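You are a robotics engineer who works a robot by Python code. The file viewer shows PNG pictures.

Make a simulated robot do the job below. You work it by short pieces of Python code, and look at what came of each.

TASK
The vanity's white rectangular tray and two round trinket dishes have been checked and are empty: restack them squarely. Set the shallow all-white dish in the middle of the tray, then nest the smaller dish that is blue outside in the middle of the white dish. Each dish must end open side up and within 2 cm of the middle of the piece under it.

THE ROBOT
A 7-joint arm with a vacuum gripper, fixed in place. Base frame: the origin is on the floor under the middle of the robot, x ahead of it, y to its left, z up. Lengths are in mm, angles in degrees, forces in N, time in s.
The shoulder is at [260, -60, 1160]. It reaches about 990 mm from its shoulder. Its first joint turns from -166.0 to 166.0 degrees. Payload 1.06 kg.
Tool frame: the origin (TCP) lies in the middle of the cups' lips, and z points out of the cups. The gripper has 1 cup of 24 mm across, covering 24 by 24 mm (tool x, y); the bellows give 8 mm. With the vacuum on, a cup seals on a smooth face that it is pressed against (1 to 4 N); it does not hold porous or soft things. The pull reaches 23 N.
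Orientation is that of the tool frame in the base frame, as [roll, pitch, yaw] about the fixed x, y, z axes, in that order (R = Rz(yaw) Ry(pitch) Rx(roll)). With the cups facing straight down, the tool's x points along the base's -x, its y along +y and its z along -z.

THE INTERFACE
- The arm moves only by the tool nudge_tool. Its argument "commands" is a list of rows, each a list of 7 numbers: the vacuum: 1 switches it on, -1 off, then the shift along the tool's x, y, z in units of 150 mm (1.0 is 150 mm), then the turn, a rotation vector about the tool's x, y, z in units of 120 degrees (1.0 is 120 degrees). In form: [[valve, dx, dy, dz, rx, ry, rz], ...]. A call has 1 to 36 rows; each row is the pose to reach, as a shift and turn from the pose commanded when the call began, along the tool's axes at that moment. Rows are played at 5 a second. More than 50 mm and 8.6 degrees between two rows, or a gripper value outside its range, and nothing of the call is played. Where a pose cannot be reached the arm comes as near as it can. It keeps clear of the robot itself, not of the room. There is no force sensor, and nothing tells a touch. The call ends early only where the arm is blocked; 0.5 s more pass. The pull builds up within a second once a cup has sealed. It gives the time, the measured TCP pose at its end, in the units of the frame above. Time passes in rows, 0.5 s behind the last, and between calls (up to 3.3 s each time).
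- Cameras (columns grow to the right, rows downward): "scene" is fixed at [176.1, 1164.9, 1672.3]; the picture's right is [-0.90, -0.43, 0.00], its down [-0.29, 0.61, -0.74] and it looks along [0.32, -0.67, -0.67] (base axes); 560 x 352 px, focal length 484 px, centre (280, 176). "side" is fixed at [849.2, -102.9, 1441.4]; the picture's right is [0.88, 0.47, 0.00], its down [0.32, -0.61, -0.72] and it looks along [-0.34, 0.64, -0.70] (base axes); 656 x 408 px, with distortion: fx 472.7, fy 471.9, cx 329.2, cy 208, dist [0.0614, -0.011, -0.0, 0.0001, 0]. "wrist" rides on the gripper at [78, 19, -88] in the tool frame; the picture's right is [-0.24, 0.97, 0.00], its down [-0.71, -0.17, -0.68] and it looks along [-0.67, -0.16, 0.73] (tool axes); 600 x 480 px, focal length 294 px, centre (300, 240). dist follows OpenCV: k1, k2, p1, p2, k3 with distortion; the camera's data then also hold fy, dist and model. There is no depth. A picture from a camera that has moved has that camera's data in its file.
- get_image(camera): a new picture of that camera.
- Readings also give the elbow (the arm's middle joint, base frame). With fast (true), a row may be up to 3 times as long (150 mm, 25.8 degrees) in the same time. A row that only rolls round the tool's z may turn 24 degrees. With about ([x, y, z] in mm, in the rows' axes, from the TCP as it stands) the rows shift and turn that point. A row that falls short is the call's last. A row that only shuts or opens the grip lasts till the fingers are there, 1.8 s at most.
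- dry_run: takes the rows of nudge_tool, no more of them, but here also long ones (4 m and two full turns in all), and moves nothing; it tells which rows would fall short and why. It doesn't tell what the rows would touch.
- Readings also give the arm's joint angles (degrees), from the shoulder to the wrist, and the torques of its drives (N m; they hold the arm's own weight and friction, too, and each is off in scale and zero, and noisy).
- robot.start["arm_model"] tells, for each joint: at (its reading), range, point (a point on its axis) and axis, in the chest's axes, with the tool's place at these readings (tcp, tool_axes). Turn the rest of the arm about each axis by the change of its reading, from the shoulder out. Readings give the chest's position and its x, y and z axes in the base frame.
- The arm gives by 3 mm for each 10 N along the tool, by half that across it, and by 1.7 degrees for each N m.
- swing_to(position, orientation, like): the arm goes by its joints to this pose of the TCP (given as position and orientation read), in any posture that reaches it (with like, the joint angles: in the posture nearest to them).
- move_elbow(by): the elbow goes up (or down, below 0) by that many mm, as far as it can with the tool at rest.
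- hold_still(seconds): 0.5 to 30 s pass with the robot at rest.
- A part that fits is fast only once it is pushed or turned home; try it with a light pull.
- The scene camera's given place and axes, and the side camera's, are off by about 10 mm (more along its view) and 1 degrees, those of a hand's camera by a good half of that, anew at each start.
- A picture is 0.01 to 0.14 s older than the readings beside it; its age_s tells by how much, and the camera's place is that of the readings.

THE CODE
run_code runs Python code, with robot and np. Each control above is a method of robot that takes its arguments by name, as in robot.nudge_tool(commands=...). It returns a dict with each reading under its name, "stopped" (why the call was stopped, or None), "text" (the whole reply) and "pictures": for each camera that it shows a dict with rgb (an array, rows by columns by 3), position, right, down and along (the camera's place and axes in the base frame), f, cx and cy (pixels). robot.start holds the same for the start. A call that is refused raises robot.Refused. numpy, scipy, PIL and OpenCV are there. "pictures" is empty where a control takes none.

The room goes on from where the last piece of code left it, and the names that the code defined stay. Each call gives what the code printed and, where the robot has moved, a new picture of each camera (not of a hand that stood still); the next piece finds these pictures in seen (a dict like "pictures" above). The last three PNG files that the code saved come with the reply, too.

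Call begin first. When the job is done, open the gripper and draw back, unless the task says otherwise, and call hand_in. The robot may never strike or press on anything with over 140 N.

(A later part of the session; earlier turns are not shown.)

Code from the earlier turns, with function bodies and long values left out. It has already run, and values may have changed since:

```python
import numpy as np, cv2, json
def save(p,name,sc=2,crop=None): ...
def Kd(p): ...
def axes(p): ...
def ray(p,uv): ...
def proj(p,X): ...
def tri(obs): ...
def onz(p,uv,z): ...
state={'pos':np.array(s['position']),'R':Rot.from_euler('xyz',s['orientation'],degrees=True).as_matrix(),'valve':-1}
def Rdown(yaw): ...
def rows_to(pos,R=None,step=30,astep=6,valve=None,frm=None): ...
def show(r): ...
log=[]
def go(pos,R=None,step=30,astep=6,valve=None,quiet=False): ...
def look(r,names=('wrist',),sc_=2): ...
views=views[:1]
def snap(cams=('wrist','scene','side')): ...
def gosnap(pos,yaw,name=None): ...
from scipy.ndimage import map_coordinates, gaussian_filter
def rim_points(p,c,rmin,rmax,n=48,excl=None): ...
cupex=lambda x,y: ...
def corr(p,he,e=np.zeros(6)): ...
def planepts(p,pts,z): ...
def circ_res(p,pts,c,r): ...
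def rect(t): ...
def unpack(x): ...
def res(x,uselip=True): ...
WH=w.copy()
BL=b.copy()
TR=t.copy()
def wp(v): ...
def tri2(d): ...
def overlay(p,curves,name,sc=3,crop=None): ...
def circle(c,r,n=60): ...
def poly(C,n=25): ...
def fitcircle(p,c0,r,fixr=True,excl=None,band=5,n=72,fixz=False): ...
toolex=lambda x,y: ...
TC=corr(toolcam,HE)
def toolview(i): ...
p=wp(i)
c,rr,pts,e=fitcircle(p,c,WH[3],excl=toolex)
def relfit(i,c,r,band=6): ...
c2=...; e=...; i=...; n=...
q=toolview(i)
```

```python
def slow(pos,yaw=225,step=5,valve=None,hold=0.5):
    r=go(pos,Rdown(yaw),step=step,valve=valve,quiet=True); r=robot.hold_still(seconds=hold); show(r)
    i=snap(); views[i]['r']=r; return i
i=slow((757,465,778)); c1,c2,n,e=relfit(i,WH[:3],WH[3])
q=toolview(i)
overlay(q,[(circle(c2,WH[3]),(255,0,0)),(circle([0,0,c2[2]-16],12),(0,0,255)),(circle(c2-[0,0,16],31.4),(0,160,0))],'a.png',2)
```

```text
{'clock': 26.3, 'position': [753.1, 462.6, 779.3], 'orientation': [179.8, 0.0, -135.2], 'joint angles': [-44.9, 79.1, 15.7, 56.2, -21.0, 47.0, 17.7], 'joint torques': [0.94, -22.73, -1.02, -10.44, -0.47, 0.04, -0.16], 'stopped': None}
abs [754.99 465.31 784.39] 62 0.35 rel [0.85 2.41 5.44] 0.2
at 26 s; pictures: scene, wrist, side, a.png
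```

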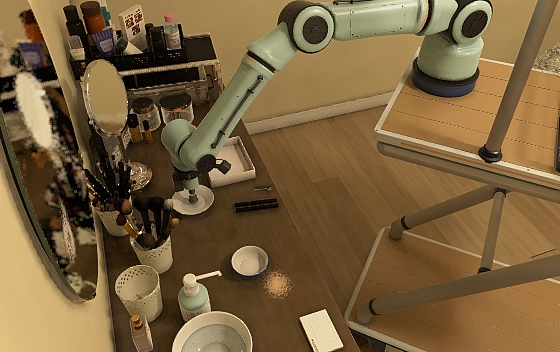

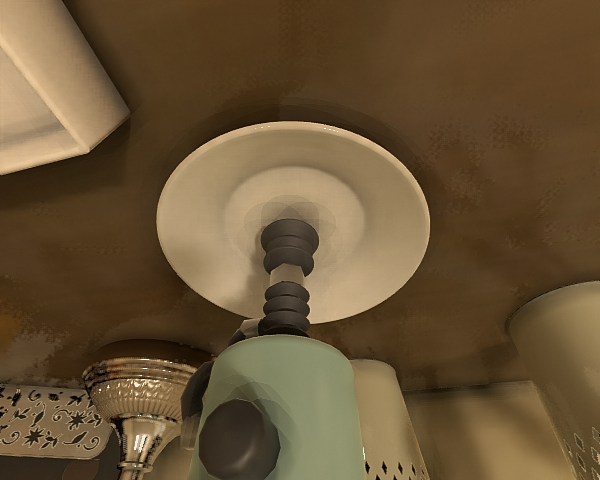

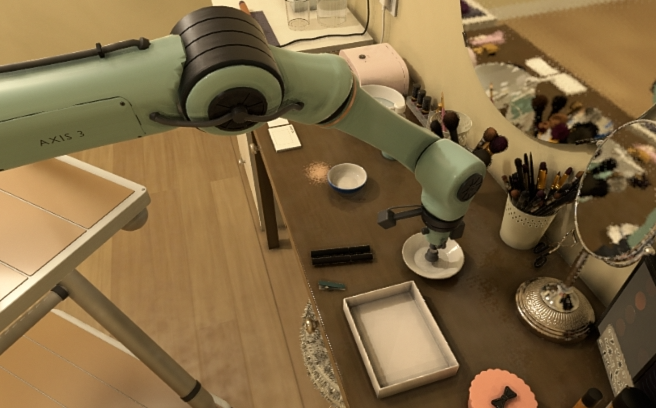

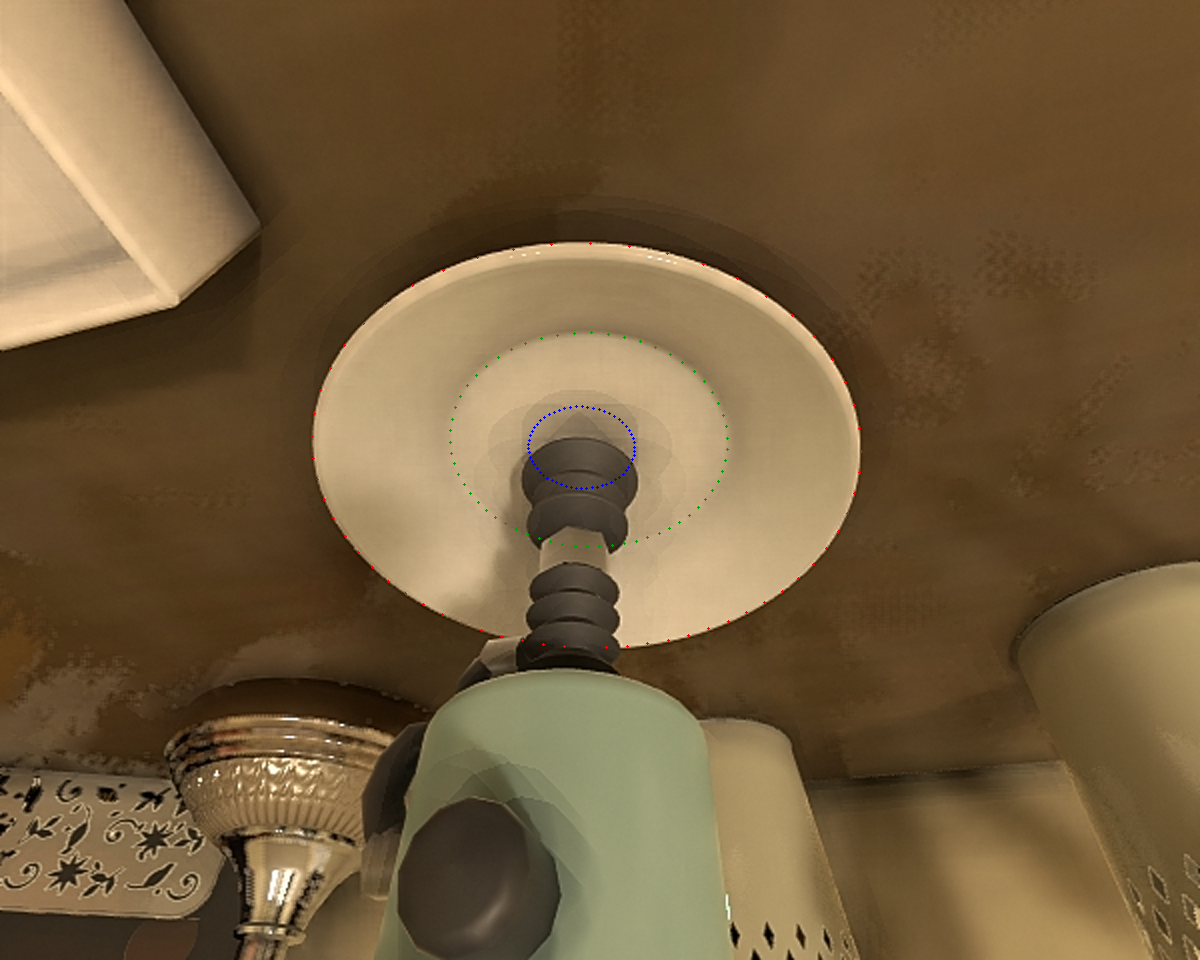

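```python
i=slow((757.5,466.3,764),step=3); c1,c2,n,e=relfit(i,WH[:3],WH[3])
def liptop(i):
    g=views[i]['pics']['wrist']['rgb'].astype(float).mean(2)[205:240,287:294].mean(1); d=np.diff(g); k=np.argmin(d)
    w=-np.minimum(d[k-1:k+2],0); return 205+1+(np.arange(k-1,k+2)*w).sum()/w.sum()
print(liptop(i-1),liptop(i), proj(TC,np.array([[11.6,2.9,0],[11.6,2.9,-4],[11.6,2.9,-8]])))
save(views[i]['pics']['wrist'],'a.png',3,(140,110,450,360))
```

```text
{'clock': 28.2, 'position': [755.5, 464.4, 764.2], 'orientation': [179.8, 0.0, -135.2], 'joint angles': [-44.9, 81.2, 15.9, 53.9, -21.4, 47.2, 17.5], 'joint torques': [0.23, -21.55, -0.94, -9.66, -0.38, -0.07, -0.14], 'stopped': None}
abs [755.23 465.58 784.38] 51 0.29 rel [-0.89  1.26 19.16] 0.21
218.6981981981982 223.7325332190313 [[289.63 219.03]
 [289.25 225.47]
 [288.84 232.24]]
at 28 s; pictures: scene, wrist, side, a.png
```

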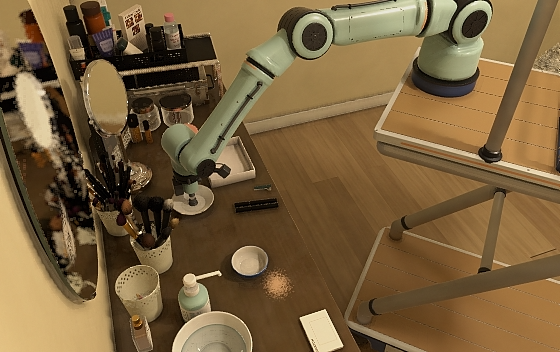

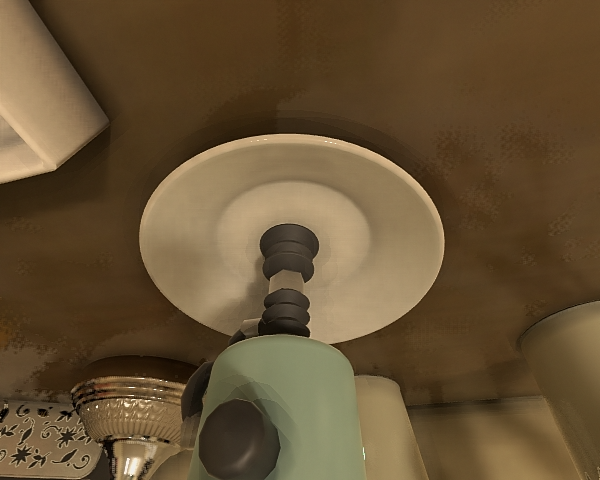

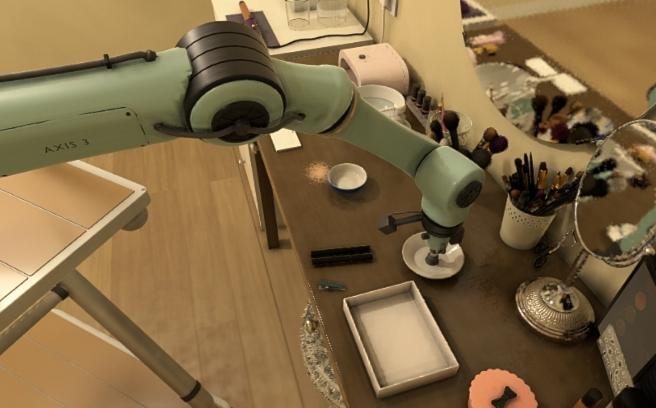

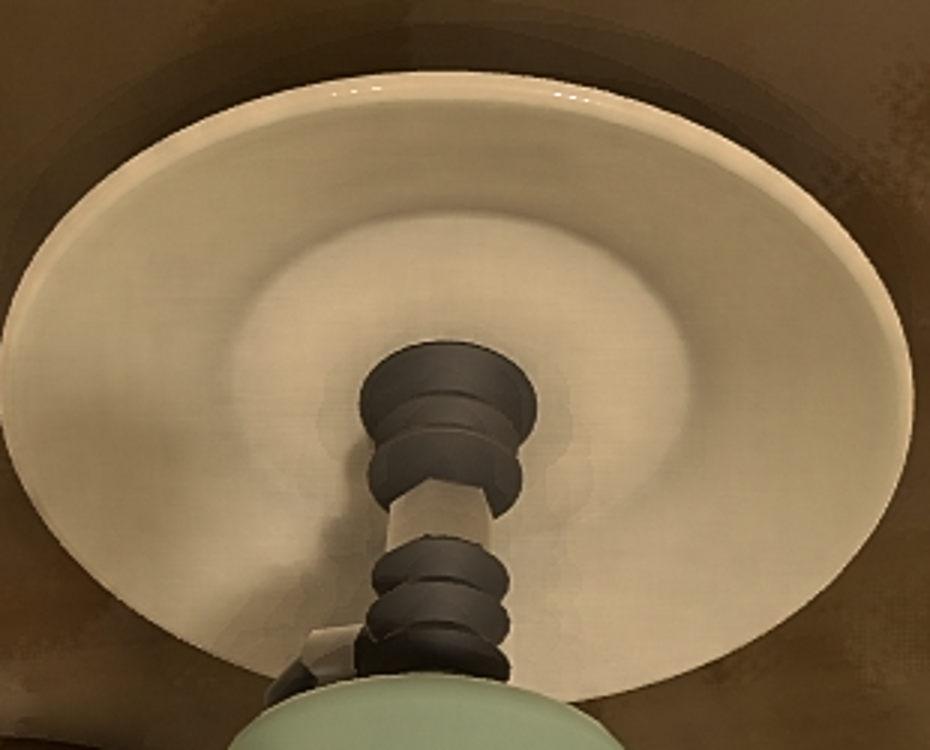

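```python
i=slow((757.5,466.3,763.5),valve=1,hold=1.2); c1,c2,n,e=relfit(i,WH[:3],WH[3]); print(liptop(i))
i=slow((757.5,466.3,785),step=3); print(liptop(i))
q=toolview(i); cw,_,pts,e=fitcircle(q,[-1,1,17],WH[3],excl=toolex,band=10); print('held rel',cw,len(pts),e)
overlay(q,[(circle(cw,WH[3]),(255,0,0))],'a.png',2)
```

```text
{'clock': 30.7, 'position': [755.9, 466.0, 765.5], 'orientation': [179.7, 0.0, -135.2], 'joint angles': [-45.0, 81.6, 16.2, 53.0, -21.5, 47.8, 17.3], 'joint torques': [1.24, -9.39, -1.87, -0.62, 0.36, -0.04, -0.12], 'stopped': None}
abs [755.17 466.47 784.3 ] 51 0.29 rel [-0.9   1.25 19.12] 0.21
223.46754468485418
{'clock': 33.1, 'position': [756.6, 466.8, 785.0], 'orientation': [179.8, -0.1, -135.2], 'joint angles': [-44.8, 79.1, 16.0, 55.0, -21.0, 48.3, 17.4], 'joint torques': [0.79, -11.25, -1.53, -1.59, 0.3, 0.04, -0.14], 'stopped': None}
222.0
held rel [-0.86  1.25 18.09] 52 0.20926240397740503
at 33 s; pictures: scene, wrist, side, a.png
```

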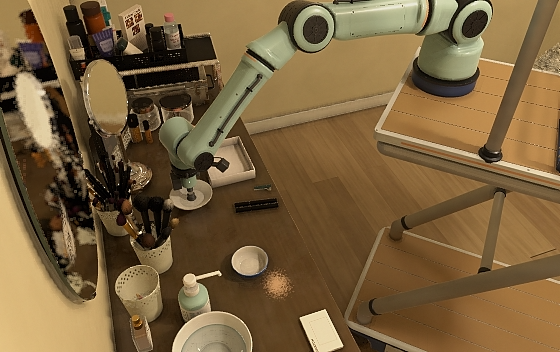

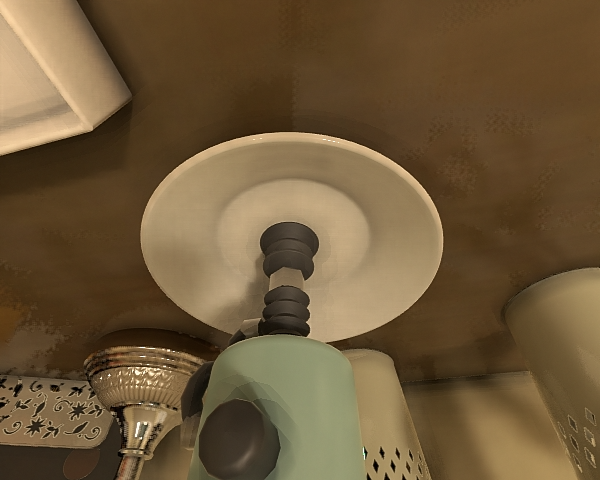

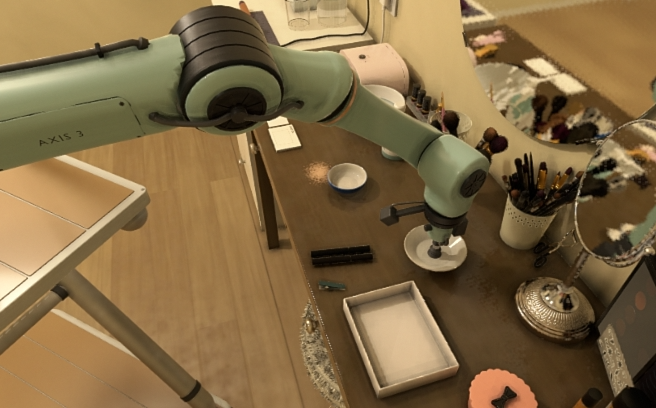

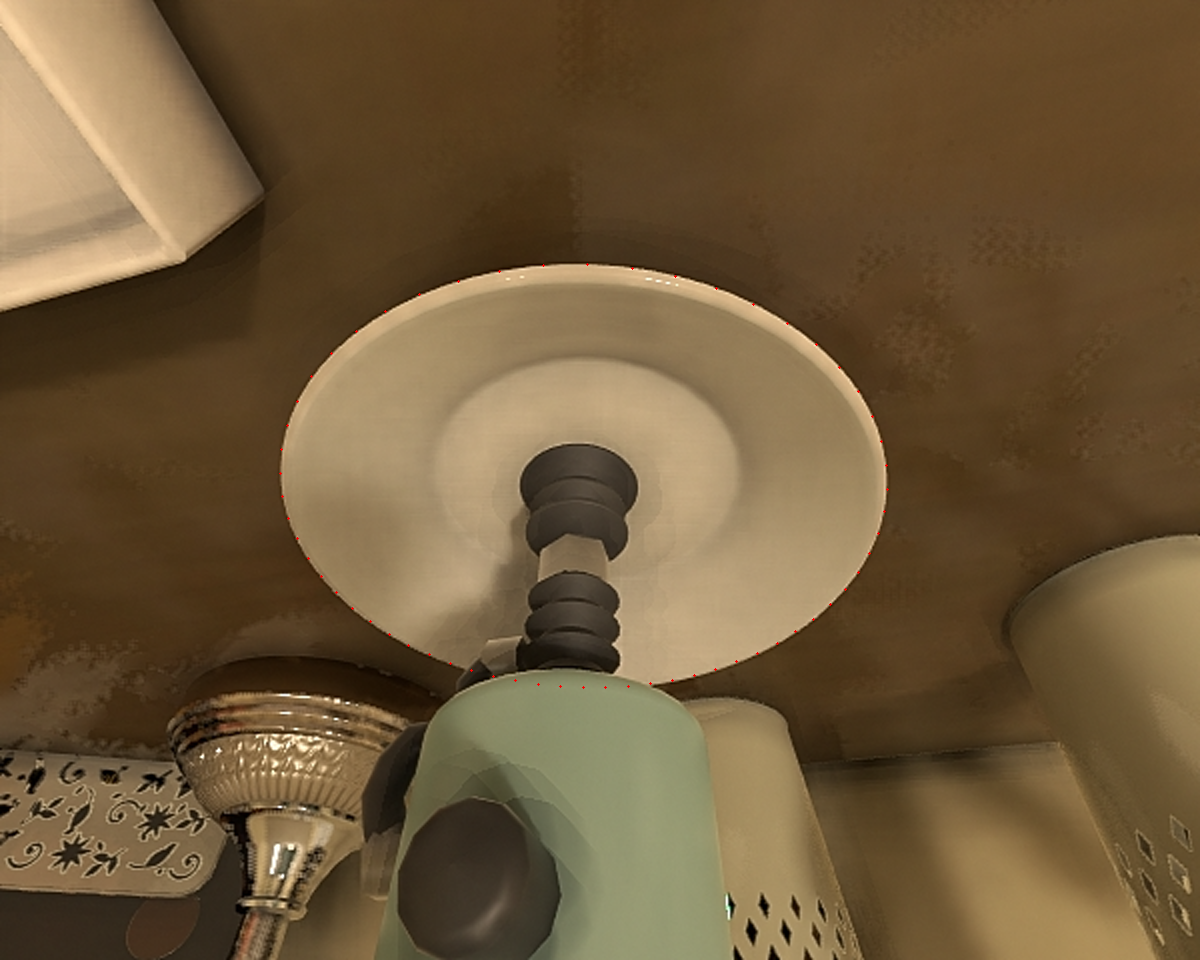

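```python
go((757.5,466.3,840),step=10,quiet=True)
go((758.5,289.5,840),Rdown(149),step=12,astep=4,quiet=True)
i=slow((758.5,289.5,825),yaw=149)
q=toolview(i); cw,_,pts,e=fitcircle(q,[0,0,18],WH[3],excl=toolex,band=10); print('held rel',cw,len(pts),e)
p=wp(i)
overlay(p,[(poly(rect(TR)),(255,0,0))],'a.png',2)
```

```text
{'clock': 40.4, 'position': [756.8, 290.1, 826.5], 'orientation': [-179.8, -0.1, 148.9], 'joint angles': [-43.6, 62.3, -3.1, 86.4, 5.6, 31.6, 68.4], 'joint torques': [0.81, -10.8, -2.15, -1.72, 0.24, 0.03, -0.15], 'stopped': None}
held rel [ 1.03  1.02 16.18] 38 0.21535971470105236
at 40 s; pictures: scene, wrist, side, a.png
```

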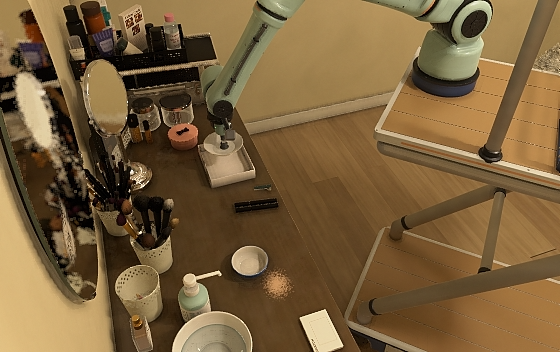

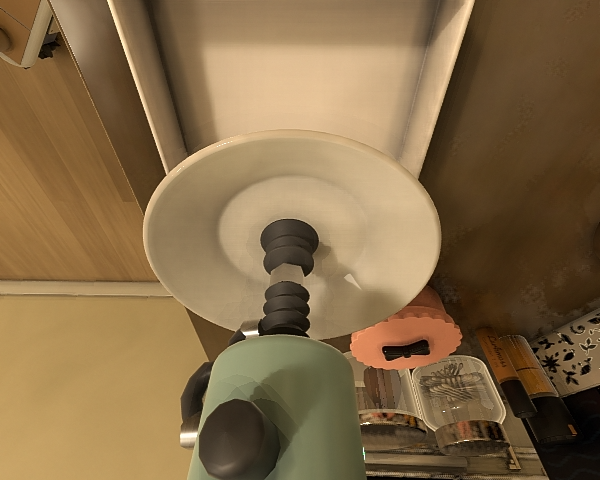

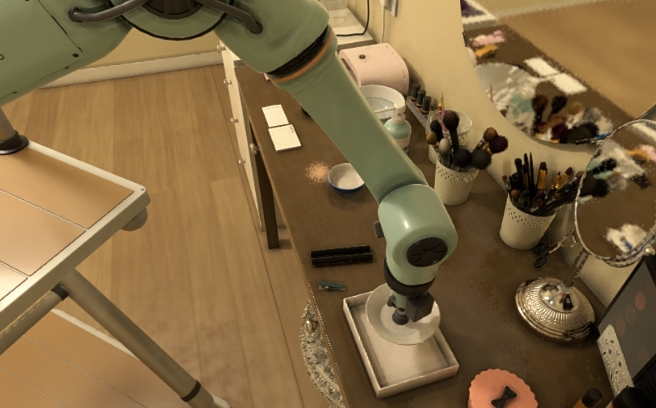

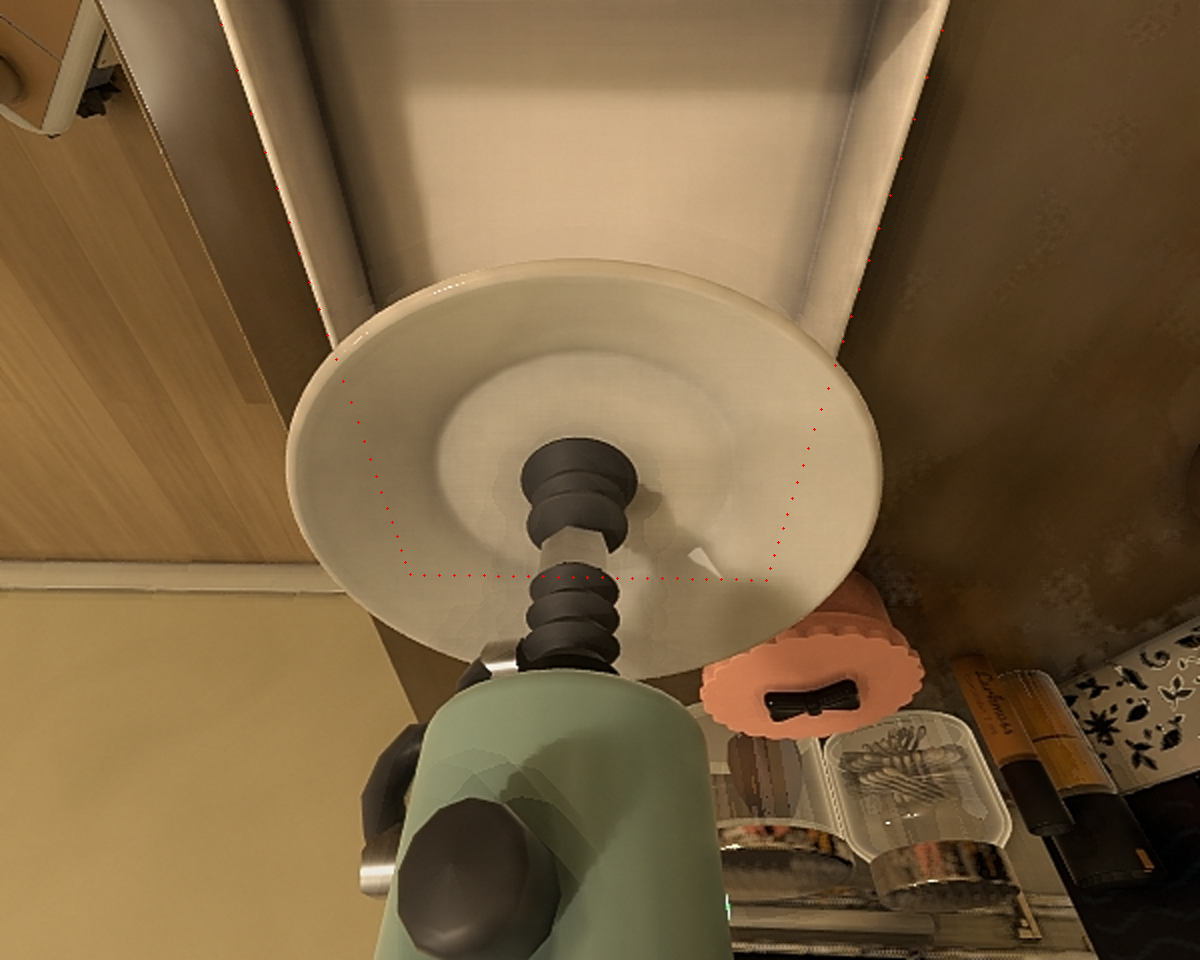

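```python
wv=np.array([np.sin(np.radians(45.08)),np.cos(np.radians(45.08)),0]); uv_=np.array([wv[1],-wv[0],0])
def trayoff(i,rowsr=range(10,110,10)):
    q=toolview(i); z=TR[2]-(wp(i)['position'][2]-q['position'][2])
    g=gaussian_filter(q['rgb'].astype(float).mean(2),.5); L=[];Rr=[]
    tcp=wp(i)['position']-q['position']
    C=rect(TR)-tcp
    for (a,b,sg,out) in ((C[0],C[3],1,L),(C[1],C[2],-1,Rr)):
        Q=proj(q,np.linspace(a,b,60)); Q=Q[np.argsort(Q[:,1])]
        for y in rowsr:
            x=np.interp(y+.5,Q[:,1],Q[:,0]); xs=np.arange(x-12,x+12,.1)
            v=map_coordinates(g,[np.full(len(xs),y),xs-.5],order=1); d=sg*(v[10:]-v[:-10]); k=np.argmax(d)
            out.append((xs[k+5],y+.5))
    l=planepts(q,L,z)[0]@wv; r=planepts(q,Rr,z)[0]@wv
    cw,_,pts,e=fitcircle(q,[1,1,17],WH[3],excl=toolex,band=6)
    print('tcp',tcp,'walls',np.median(l).round(2),np.median(r).round(2),'sd',l.std().round(2),r.std().round(2),'dish',cw,'dish across',(cw@wv).round(2),'along err',((tcp+cw-TR[:3])@uv_).round(2),'lip',round(liptop(i),1))
    return (np.median(l)+np.median(r))/2-cw@wv
off=trayoff(i); print(off)
tgt=state['pos'].copy()+wv*off; tgt[2]=795
i=slow(tgt,yaw=149); off=trayoff(i); print(off)
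```

```text
tcp [758.11 288.85 825.88] walls -61.89 61.6 sd 0.1 0.11 dish [ 1.03  1.03 16.16] dish across 1.46 along err 1.29 lip 219.0
-1.6061189550586006
{'clock': 42.6, 'position': [755.5, 287.6, 795.8], 'orientation': [-179.8, -0.1, 148.9], 'joint angles': [-43.4, 65.5, -2.9, 85.1, 5.7, 29.6, 68.3], 'joint torques': [0.81, -10.79, -2.07, -1.62, 0.22, 0.02, -0.14], 'stopped': None}
tcp [756.29 287.05 797.78] walls -60.57 64.41 sd 0.08 0.08 dish [ 1.02  1.09 15.81] dish across 1.49 along err 1.23 lip 218.1
0.43147203443002935
at 43 s; pictures: scene, wrist, side
```

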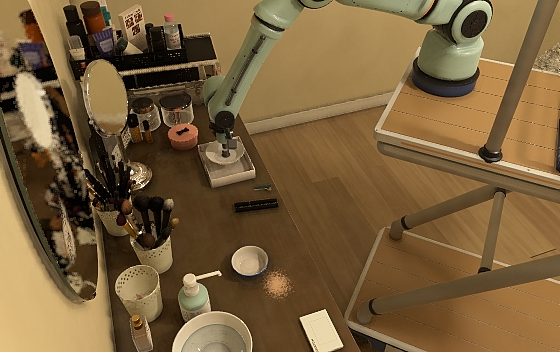

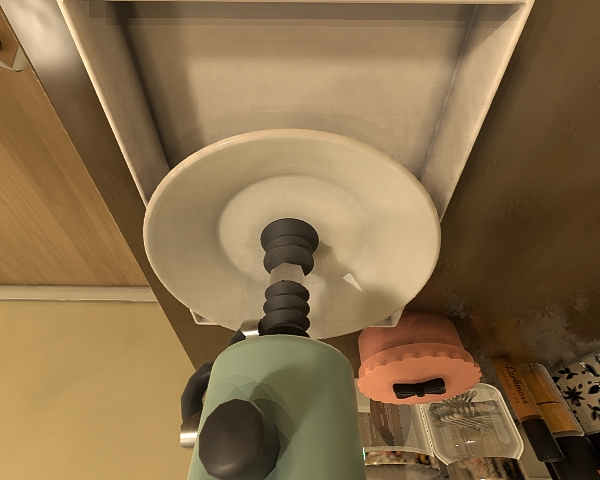

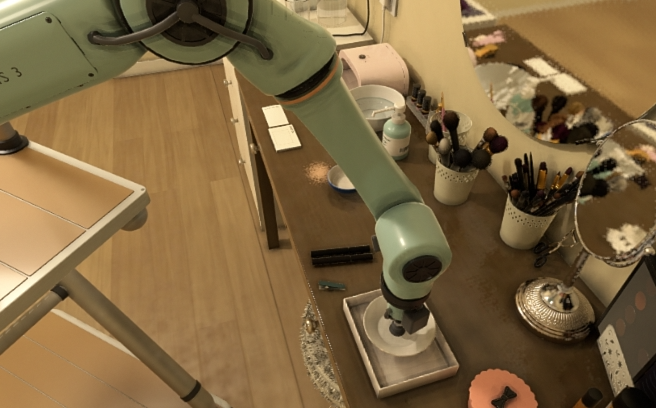

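```python
tgt=state['pos'].copy()-uv_*1.0; tgt[2]=778
i=slow(tgt,yaw=149,step=3); off=trayoff(i,range(60,140,10)); print(off)
save(views[i]['pics']['wrist'],'a.png',2)
```

```text
{'clock': 44.7, 'position': [753.4, 288.4, 778.9], 'orientation': [-179.8, -0.1, 148.9], 'joint angles': [-43.5, 67.5, -2.8, 84.2, 5.7, 28.6, 68.5], 'joint torques': [0.81, -10.99, -2.05, -1.7, 0.23, 0.01, -0.14], 'stopped': None}
tcp [754.9  287.84 779.99] walls -59.7 64.72 sd 0.06 0.07 dish [ 0.99  1.07 15.51] dish across 1.46 along err -0.32 lip 218.0
1.0536791296765207
at 45 s; pictures: scene, wrist, side, a.png
```

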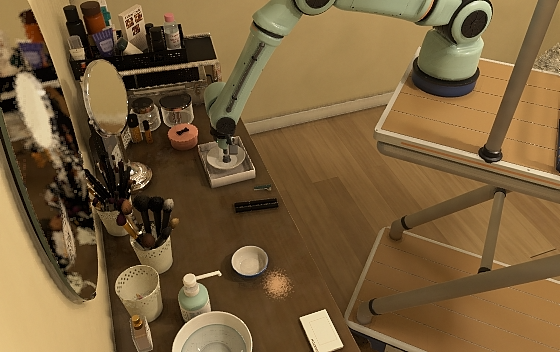

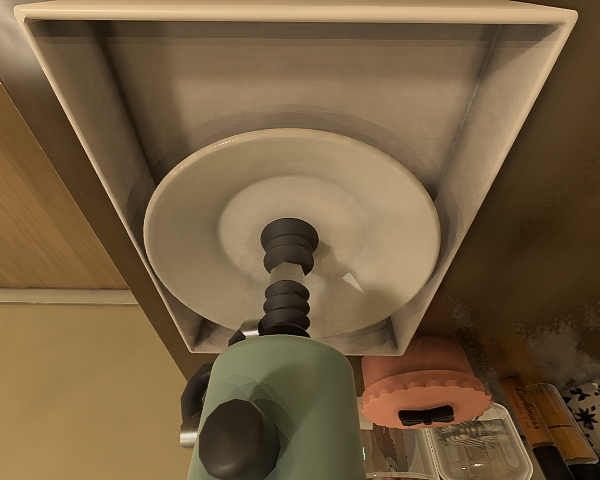

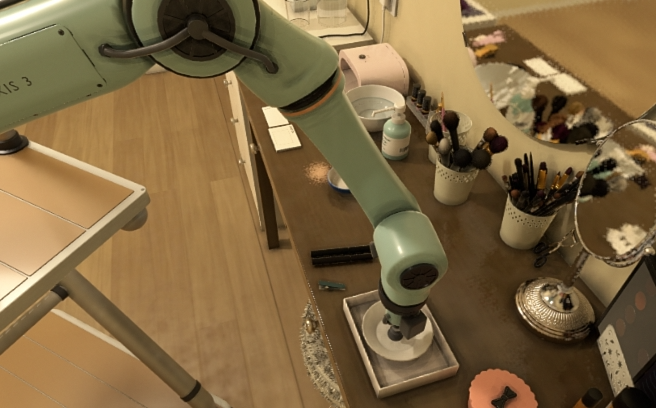

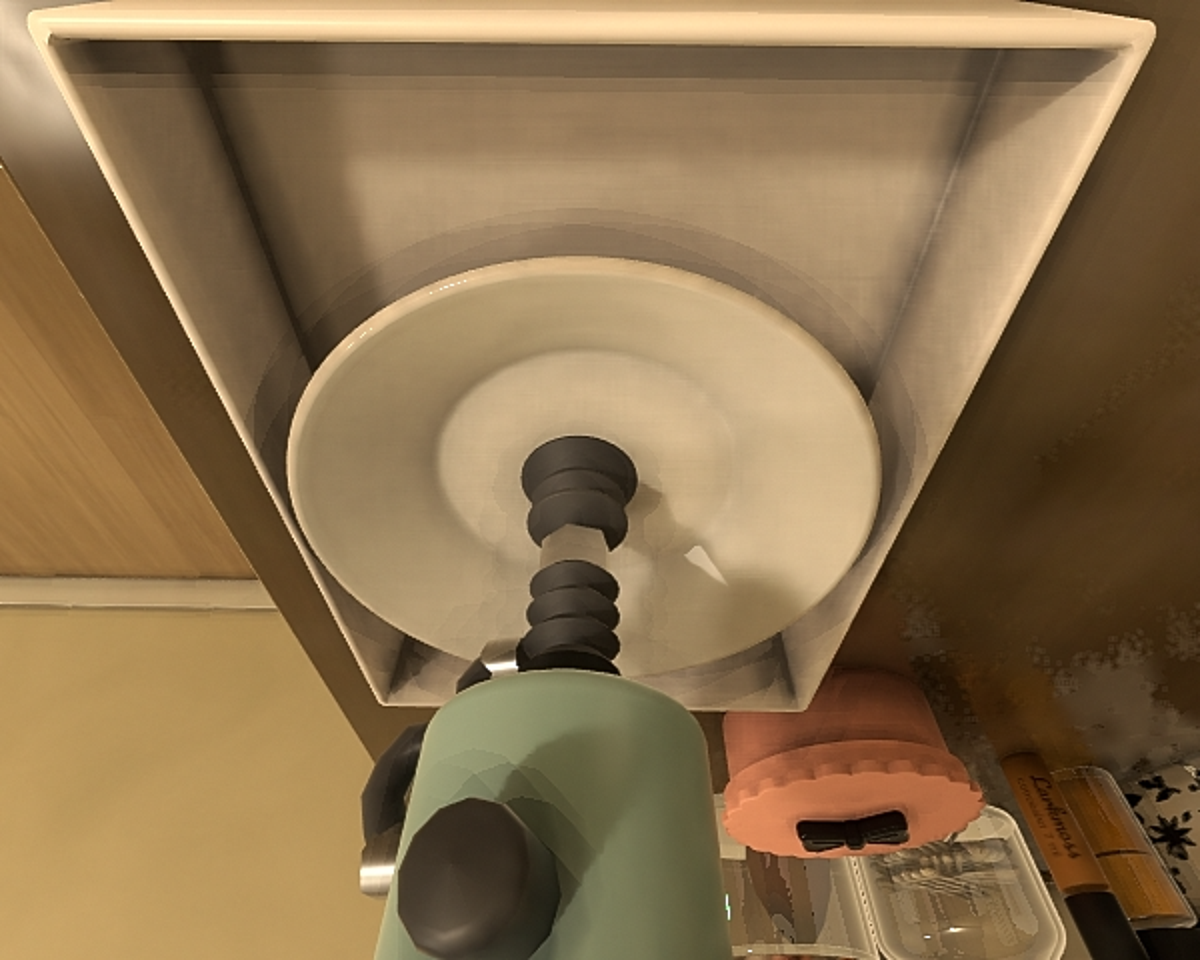

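```python
tgt=state['pos'].copy()+wv*0.7; tgt[2]=772
i=slow(tgt,yaw=149,step=2); off=trayoff(i,range(60,140,10)); print(off)
if liptop(i)<220:
    tgt[2]=769
    i=slow(tgt,yaw=149,step=1.5); off=trayoff(i,range(60,140,10)); print(off)
save(views[i]['pics']['wrist'],'a.png',2)
```

```text
{'clock': 46.5, 'position': [756.1, 289.0, 773.8], 'orientation': [-179.9, -0.1, 148.9], 'joint angles': [-43.4, 68.4, -2.8, 83.3, 5.6, 28.6, 68.5], 'joint torques': [0.77, -10.85, -2.13, -1.6, 0.24, 0.03, -0.13], 'stopped': None}
tcp [756.7  289.54 774.49] walls -61.87 63.4 sd 0.64 0.08 dish [ 1.01  1.07 15.33] dish across 1.47 along err -0.24 lip 217.8
-0.7053146790699016
{'clock': 47.4, 'position': [755.9, 289.4, 771.7], 'orientation': [-180.0, 0.0, 148.9], 'joint angles': [-43.5, 68.4, -2.8, 83.4, 5.7, 28.3, 68.5], 'joint torques': [0.77, -8.84, -1.92, -0.77, 0.33, 0.04, -0.14], 'stopped': None}
tcp [755.29 288.74 772.6 ] walls -60.87 62.45 sd 0.41 0.06 dish [ 0.99  1.1  15.66] dish across 1.47 along err -0.71 lip 218.0
-0.6824927055232244
at 47 s; pictures: scene, wrist, side, a.png
```

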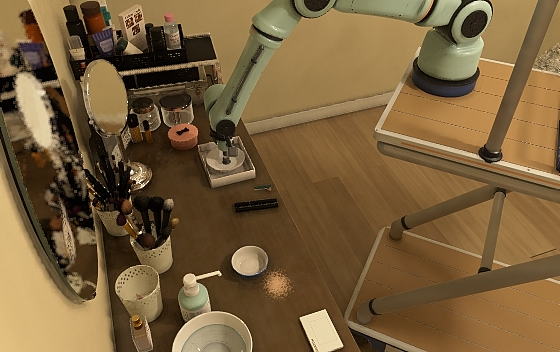

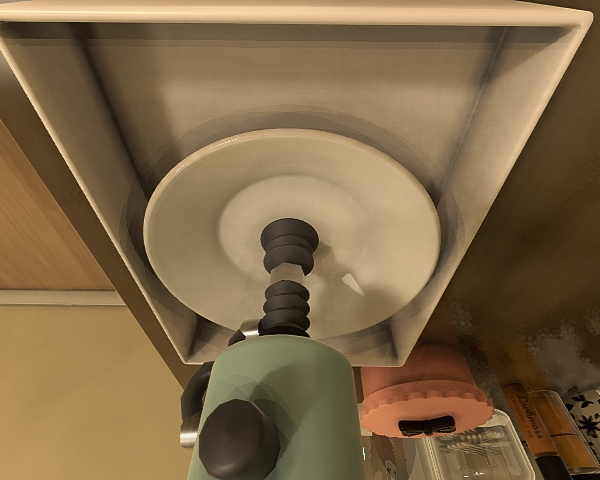

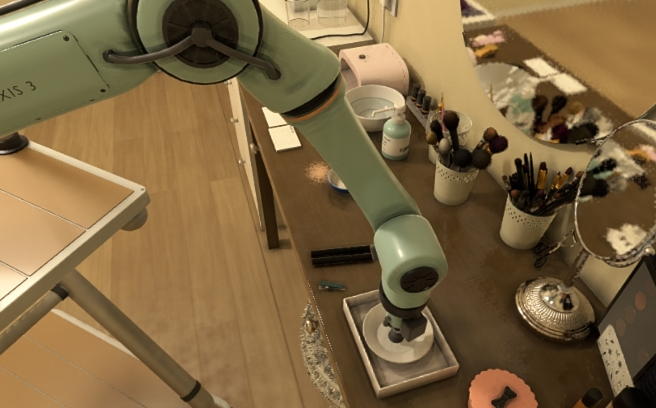

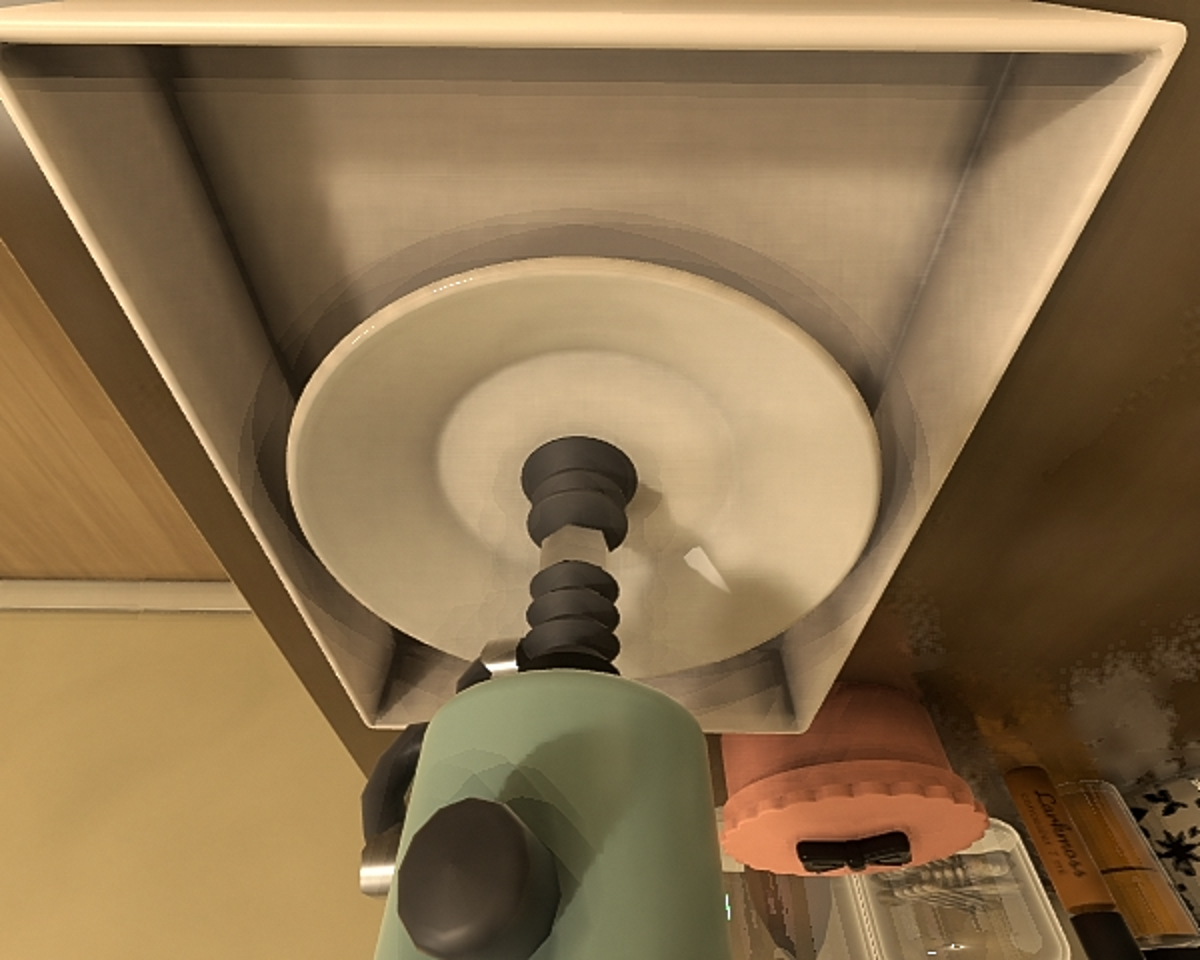

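```python
i=slow(tgt,yaw=149,valve=-1,hold=1.5); print(liptop(i))
i=slow(tgt+[0,0,15],yaw=149,step=3); print(liptop(i))
c1,c2,n,e=relfit(i,[756.5,289.5,788.3],WH[3])
save(views[i]['pics']['wrist'],'a.png',2)
```

```text
{'clock': 49.6, 'position': [754.1, 289.0, 769.9], 'orientation': [-179.9, -0.1, 148.9], 'joint angles': [-43.4, 68.6, -2.8, 83.3, 5.7, 28.2, 68.5], 'joint torques': [0.64, -19.8, -3.79, -7.82, -0.27, -0.04, -0.15], 'stopped': None}
221.51096669374493
{'clock': 51.3, 'position': [756.6, 288.5, 784.6], 'orientation': [-179.9, -0.1, 148.9], 'joint angles': [-43.4, 66.9, -2.9, 84.4, 5.8, 28.9, 68.3], 'joint torques': [0.71, -20.16, -3.76, -7.84, -0.31, 0.02, -0.11], 'stopped': None}
218.7501886792453
abs [757.95 290.35 789.68] 63 0.28 rel [0.68 2.49 3.67] 0.31
at 51 s; pictures: scene, wrist, side, a.png
```

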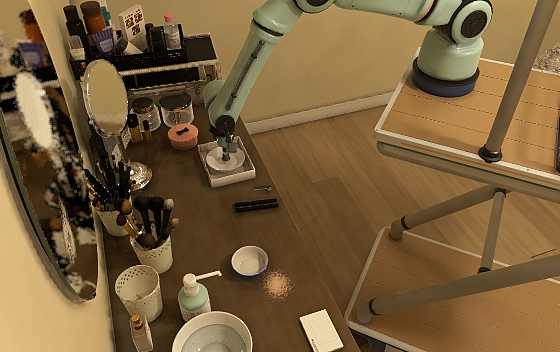

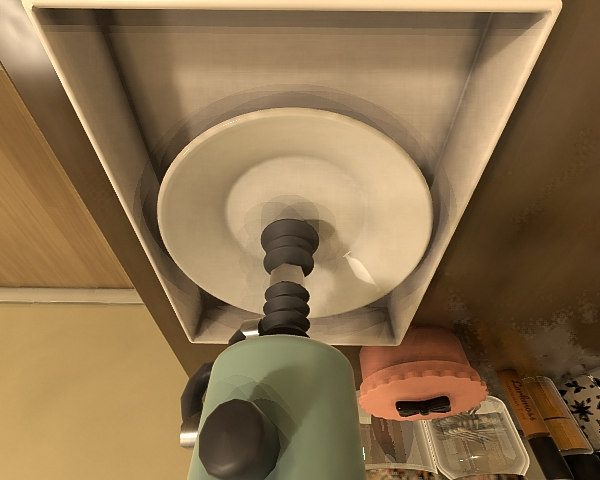

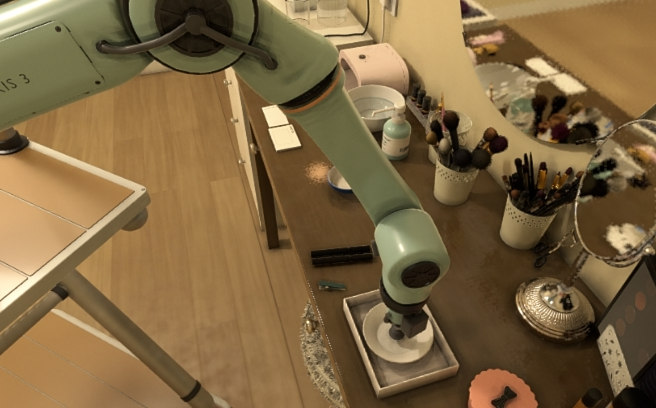

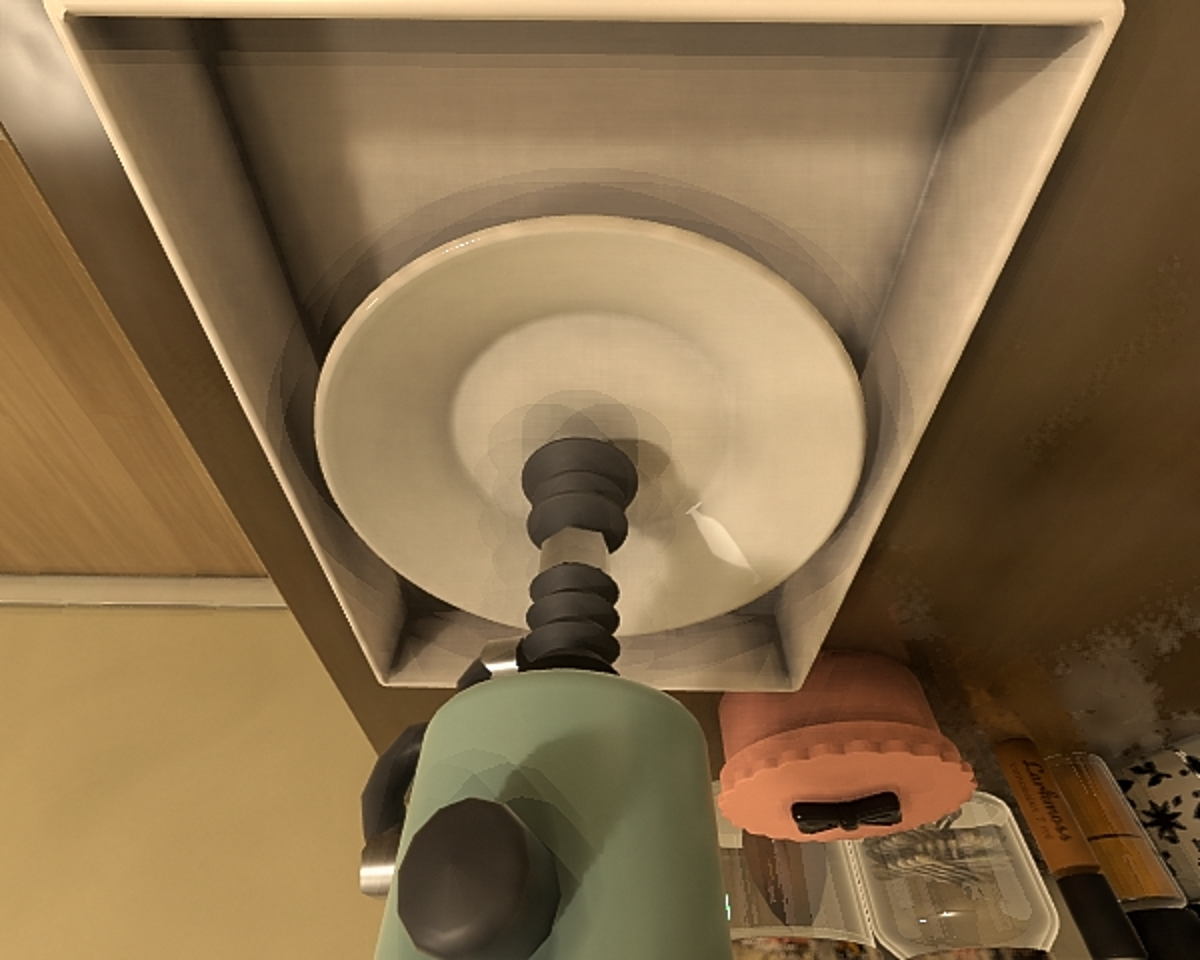

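```python
i=slow(np.r_[tgt[:2],900],yaw=149,step=20)
c1,c2,n,e=relfit(i,[756.5,289.5,788.3],WH[3]); W2=c1
go((560,530,900),Rdown(215),step=25,quiet=True)
i=gosnap((529,581,870),215)
c1,c2,n,e=relfit(i,BL[:3],BL[3])
q=toolview(i)
overlay(q,[(circle(c2,BL[3]),(255,0,0)),(circle([0,0,c2[2]-23],12),(0,0,255)),(circle(c2-[0,0,23],23),(0,160,0))],'a.png',2)
```

```text
{'clock': 53.6, 'position': [757.2, 289.1, 901.3], 'orientation': [-179.9, -0.1, 148.9], 'joint angles': [-44.4, 54.0, -4.4, 89.7, 6.1, 36.7, 68.1], 'joint torques': [0.82, -18.99, -3.62, -9.23, -0.38, 0.01, -0.11], 'stopped': None}
abs [757.3  290.56 786.46] 72 0.3 rel [   1.06    1.87 -114.14] 0.25
{'clock': 58.8, 'position': [530.2, 580.4, 871.1], 'orientation': [179.9, 0.0, -144.9], 'joint angles': [-66.9, 65.4, 10.7, 69.7, -13.5, 45.9, 45.9], 'joint torques': [0.91, -21.89, -1.66, -10.36, -0.46, -0.02, -0.15], 'stopped': None}
abs [525.71 580.47 791.05] 72 0.4 rel [ -4.58   0.75 -79.2 ] 0.4
at 59 s; pictures: scene, wrist, side, a.png
```

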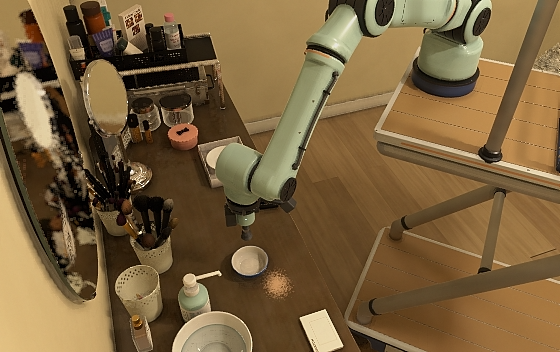

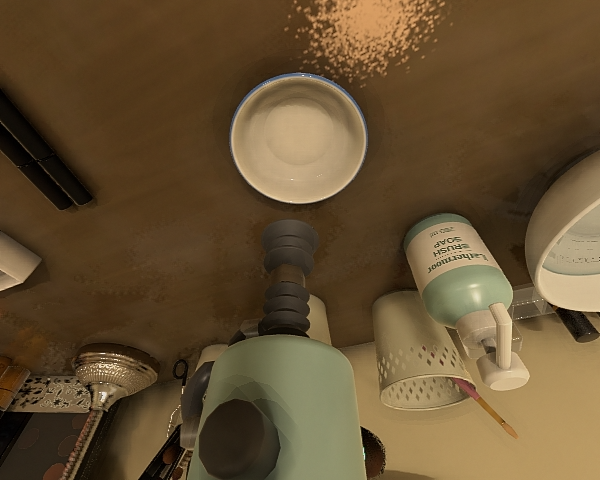

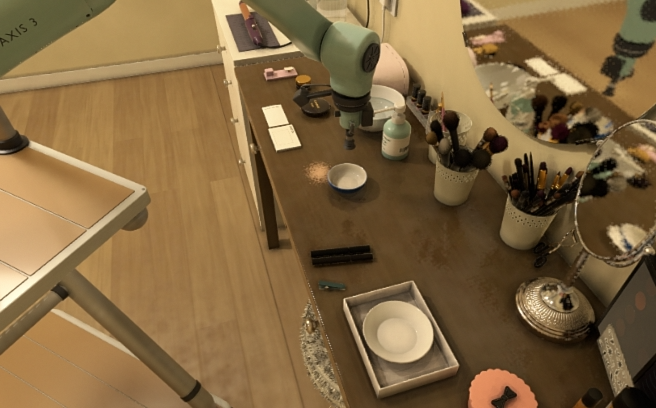

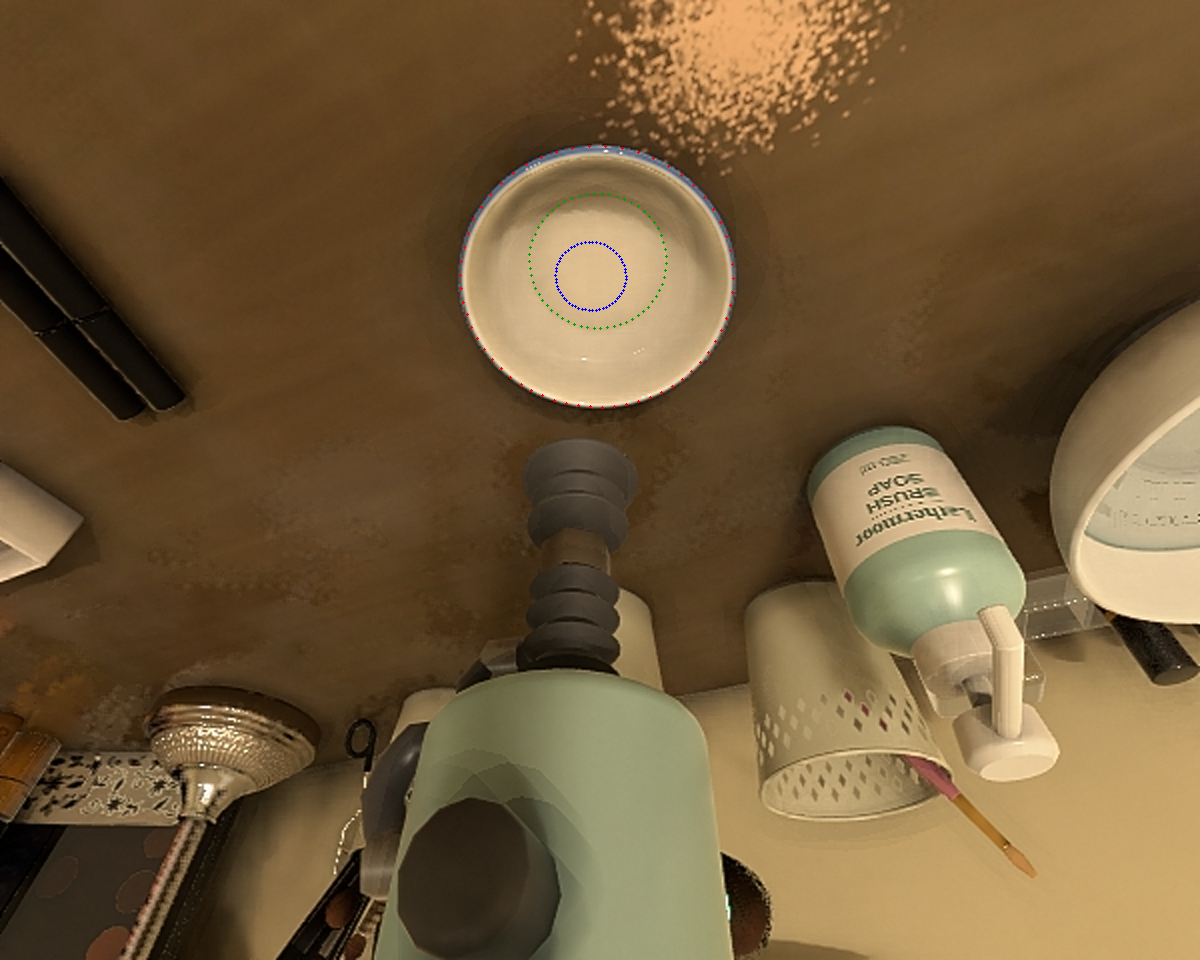

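```python
i=slow((527,581.3,808),yaw=215,step=10); c1,c2,n,e=relfit(i,BL[:3],BL[3])
q=toolview(i)
overlay(q,[(circle(c2,BL[3]),(255,0,0)),(circle([0,0,c2[2]-23],12),(0,0,255)),(circle(c2-[0,0,23],23),(0,160,0))],'a.png',2)
```

```text
{'clock': 61.1, 'position': [525.7, 580.1, 808.0], 'orientation': [179.8, 0.0, -145.0], 'joint angles': [-67.8, 71.8, 10.1, 66.8, -14.3, 42.5, 46.6], 'joint torques': [0.78, -22.07, -1.77, -10.15, -0.39, 0.02, -0.12], 'stopped': None}
abs [526.53 581.   791.98] 60 0.42 rel [  0.73   0.48 -17.83] 0.52
at 61 s; pictures: scene, wrist, side, a.png
```

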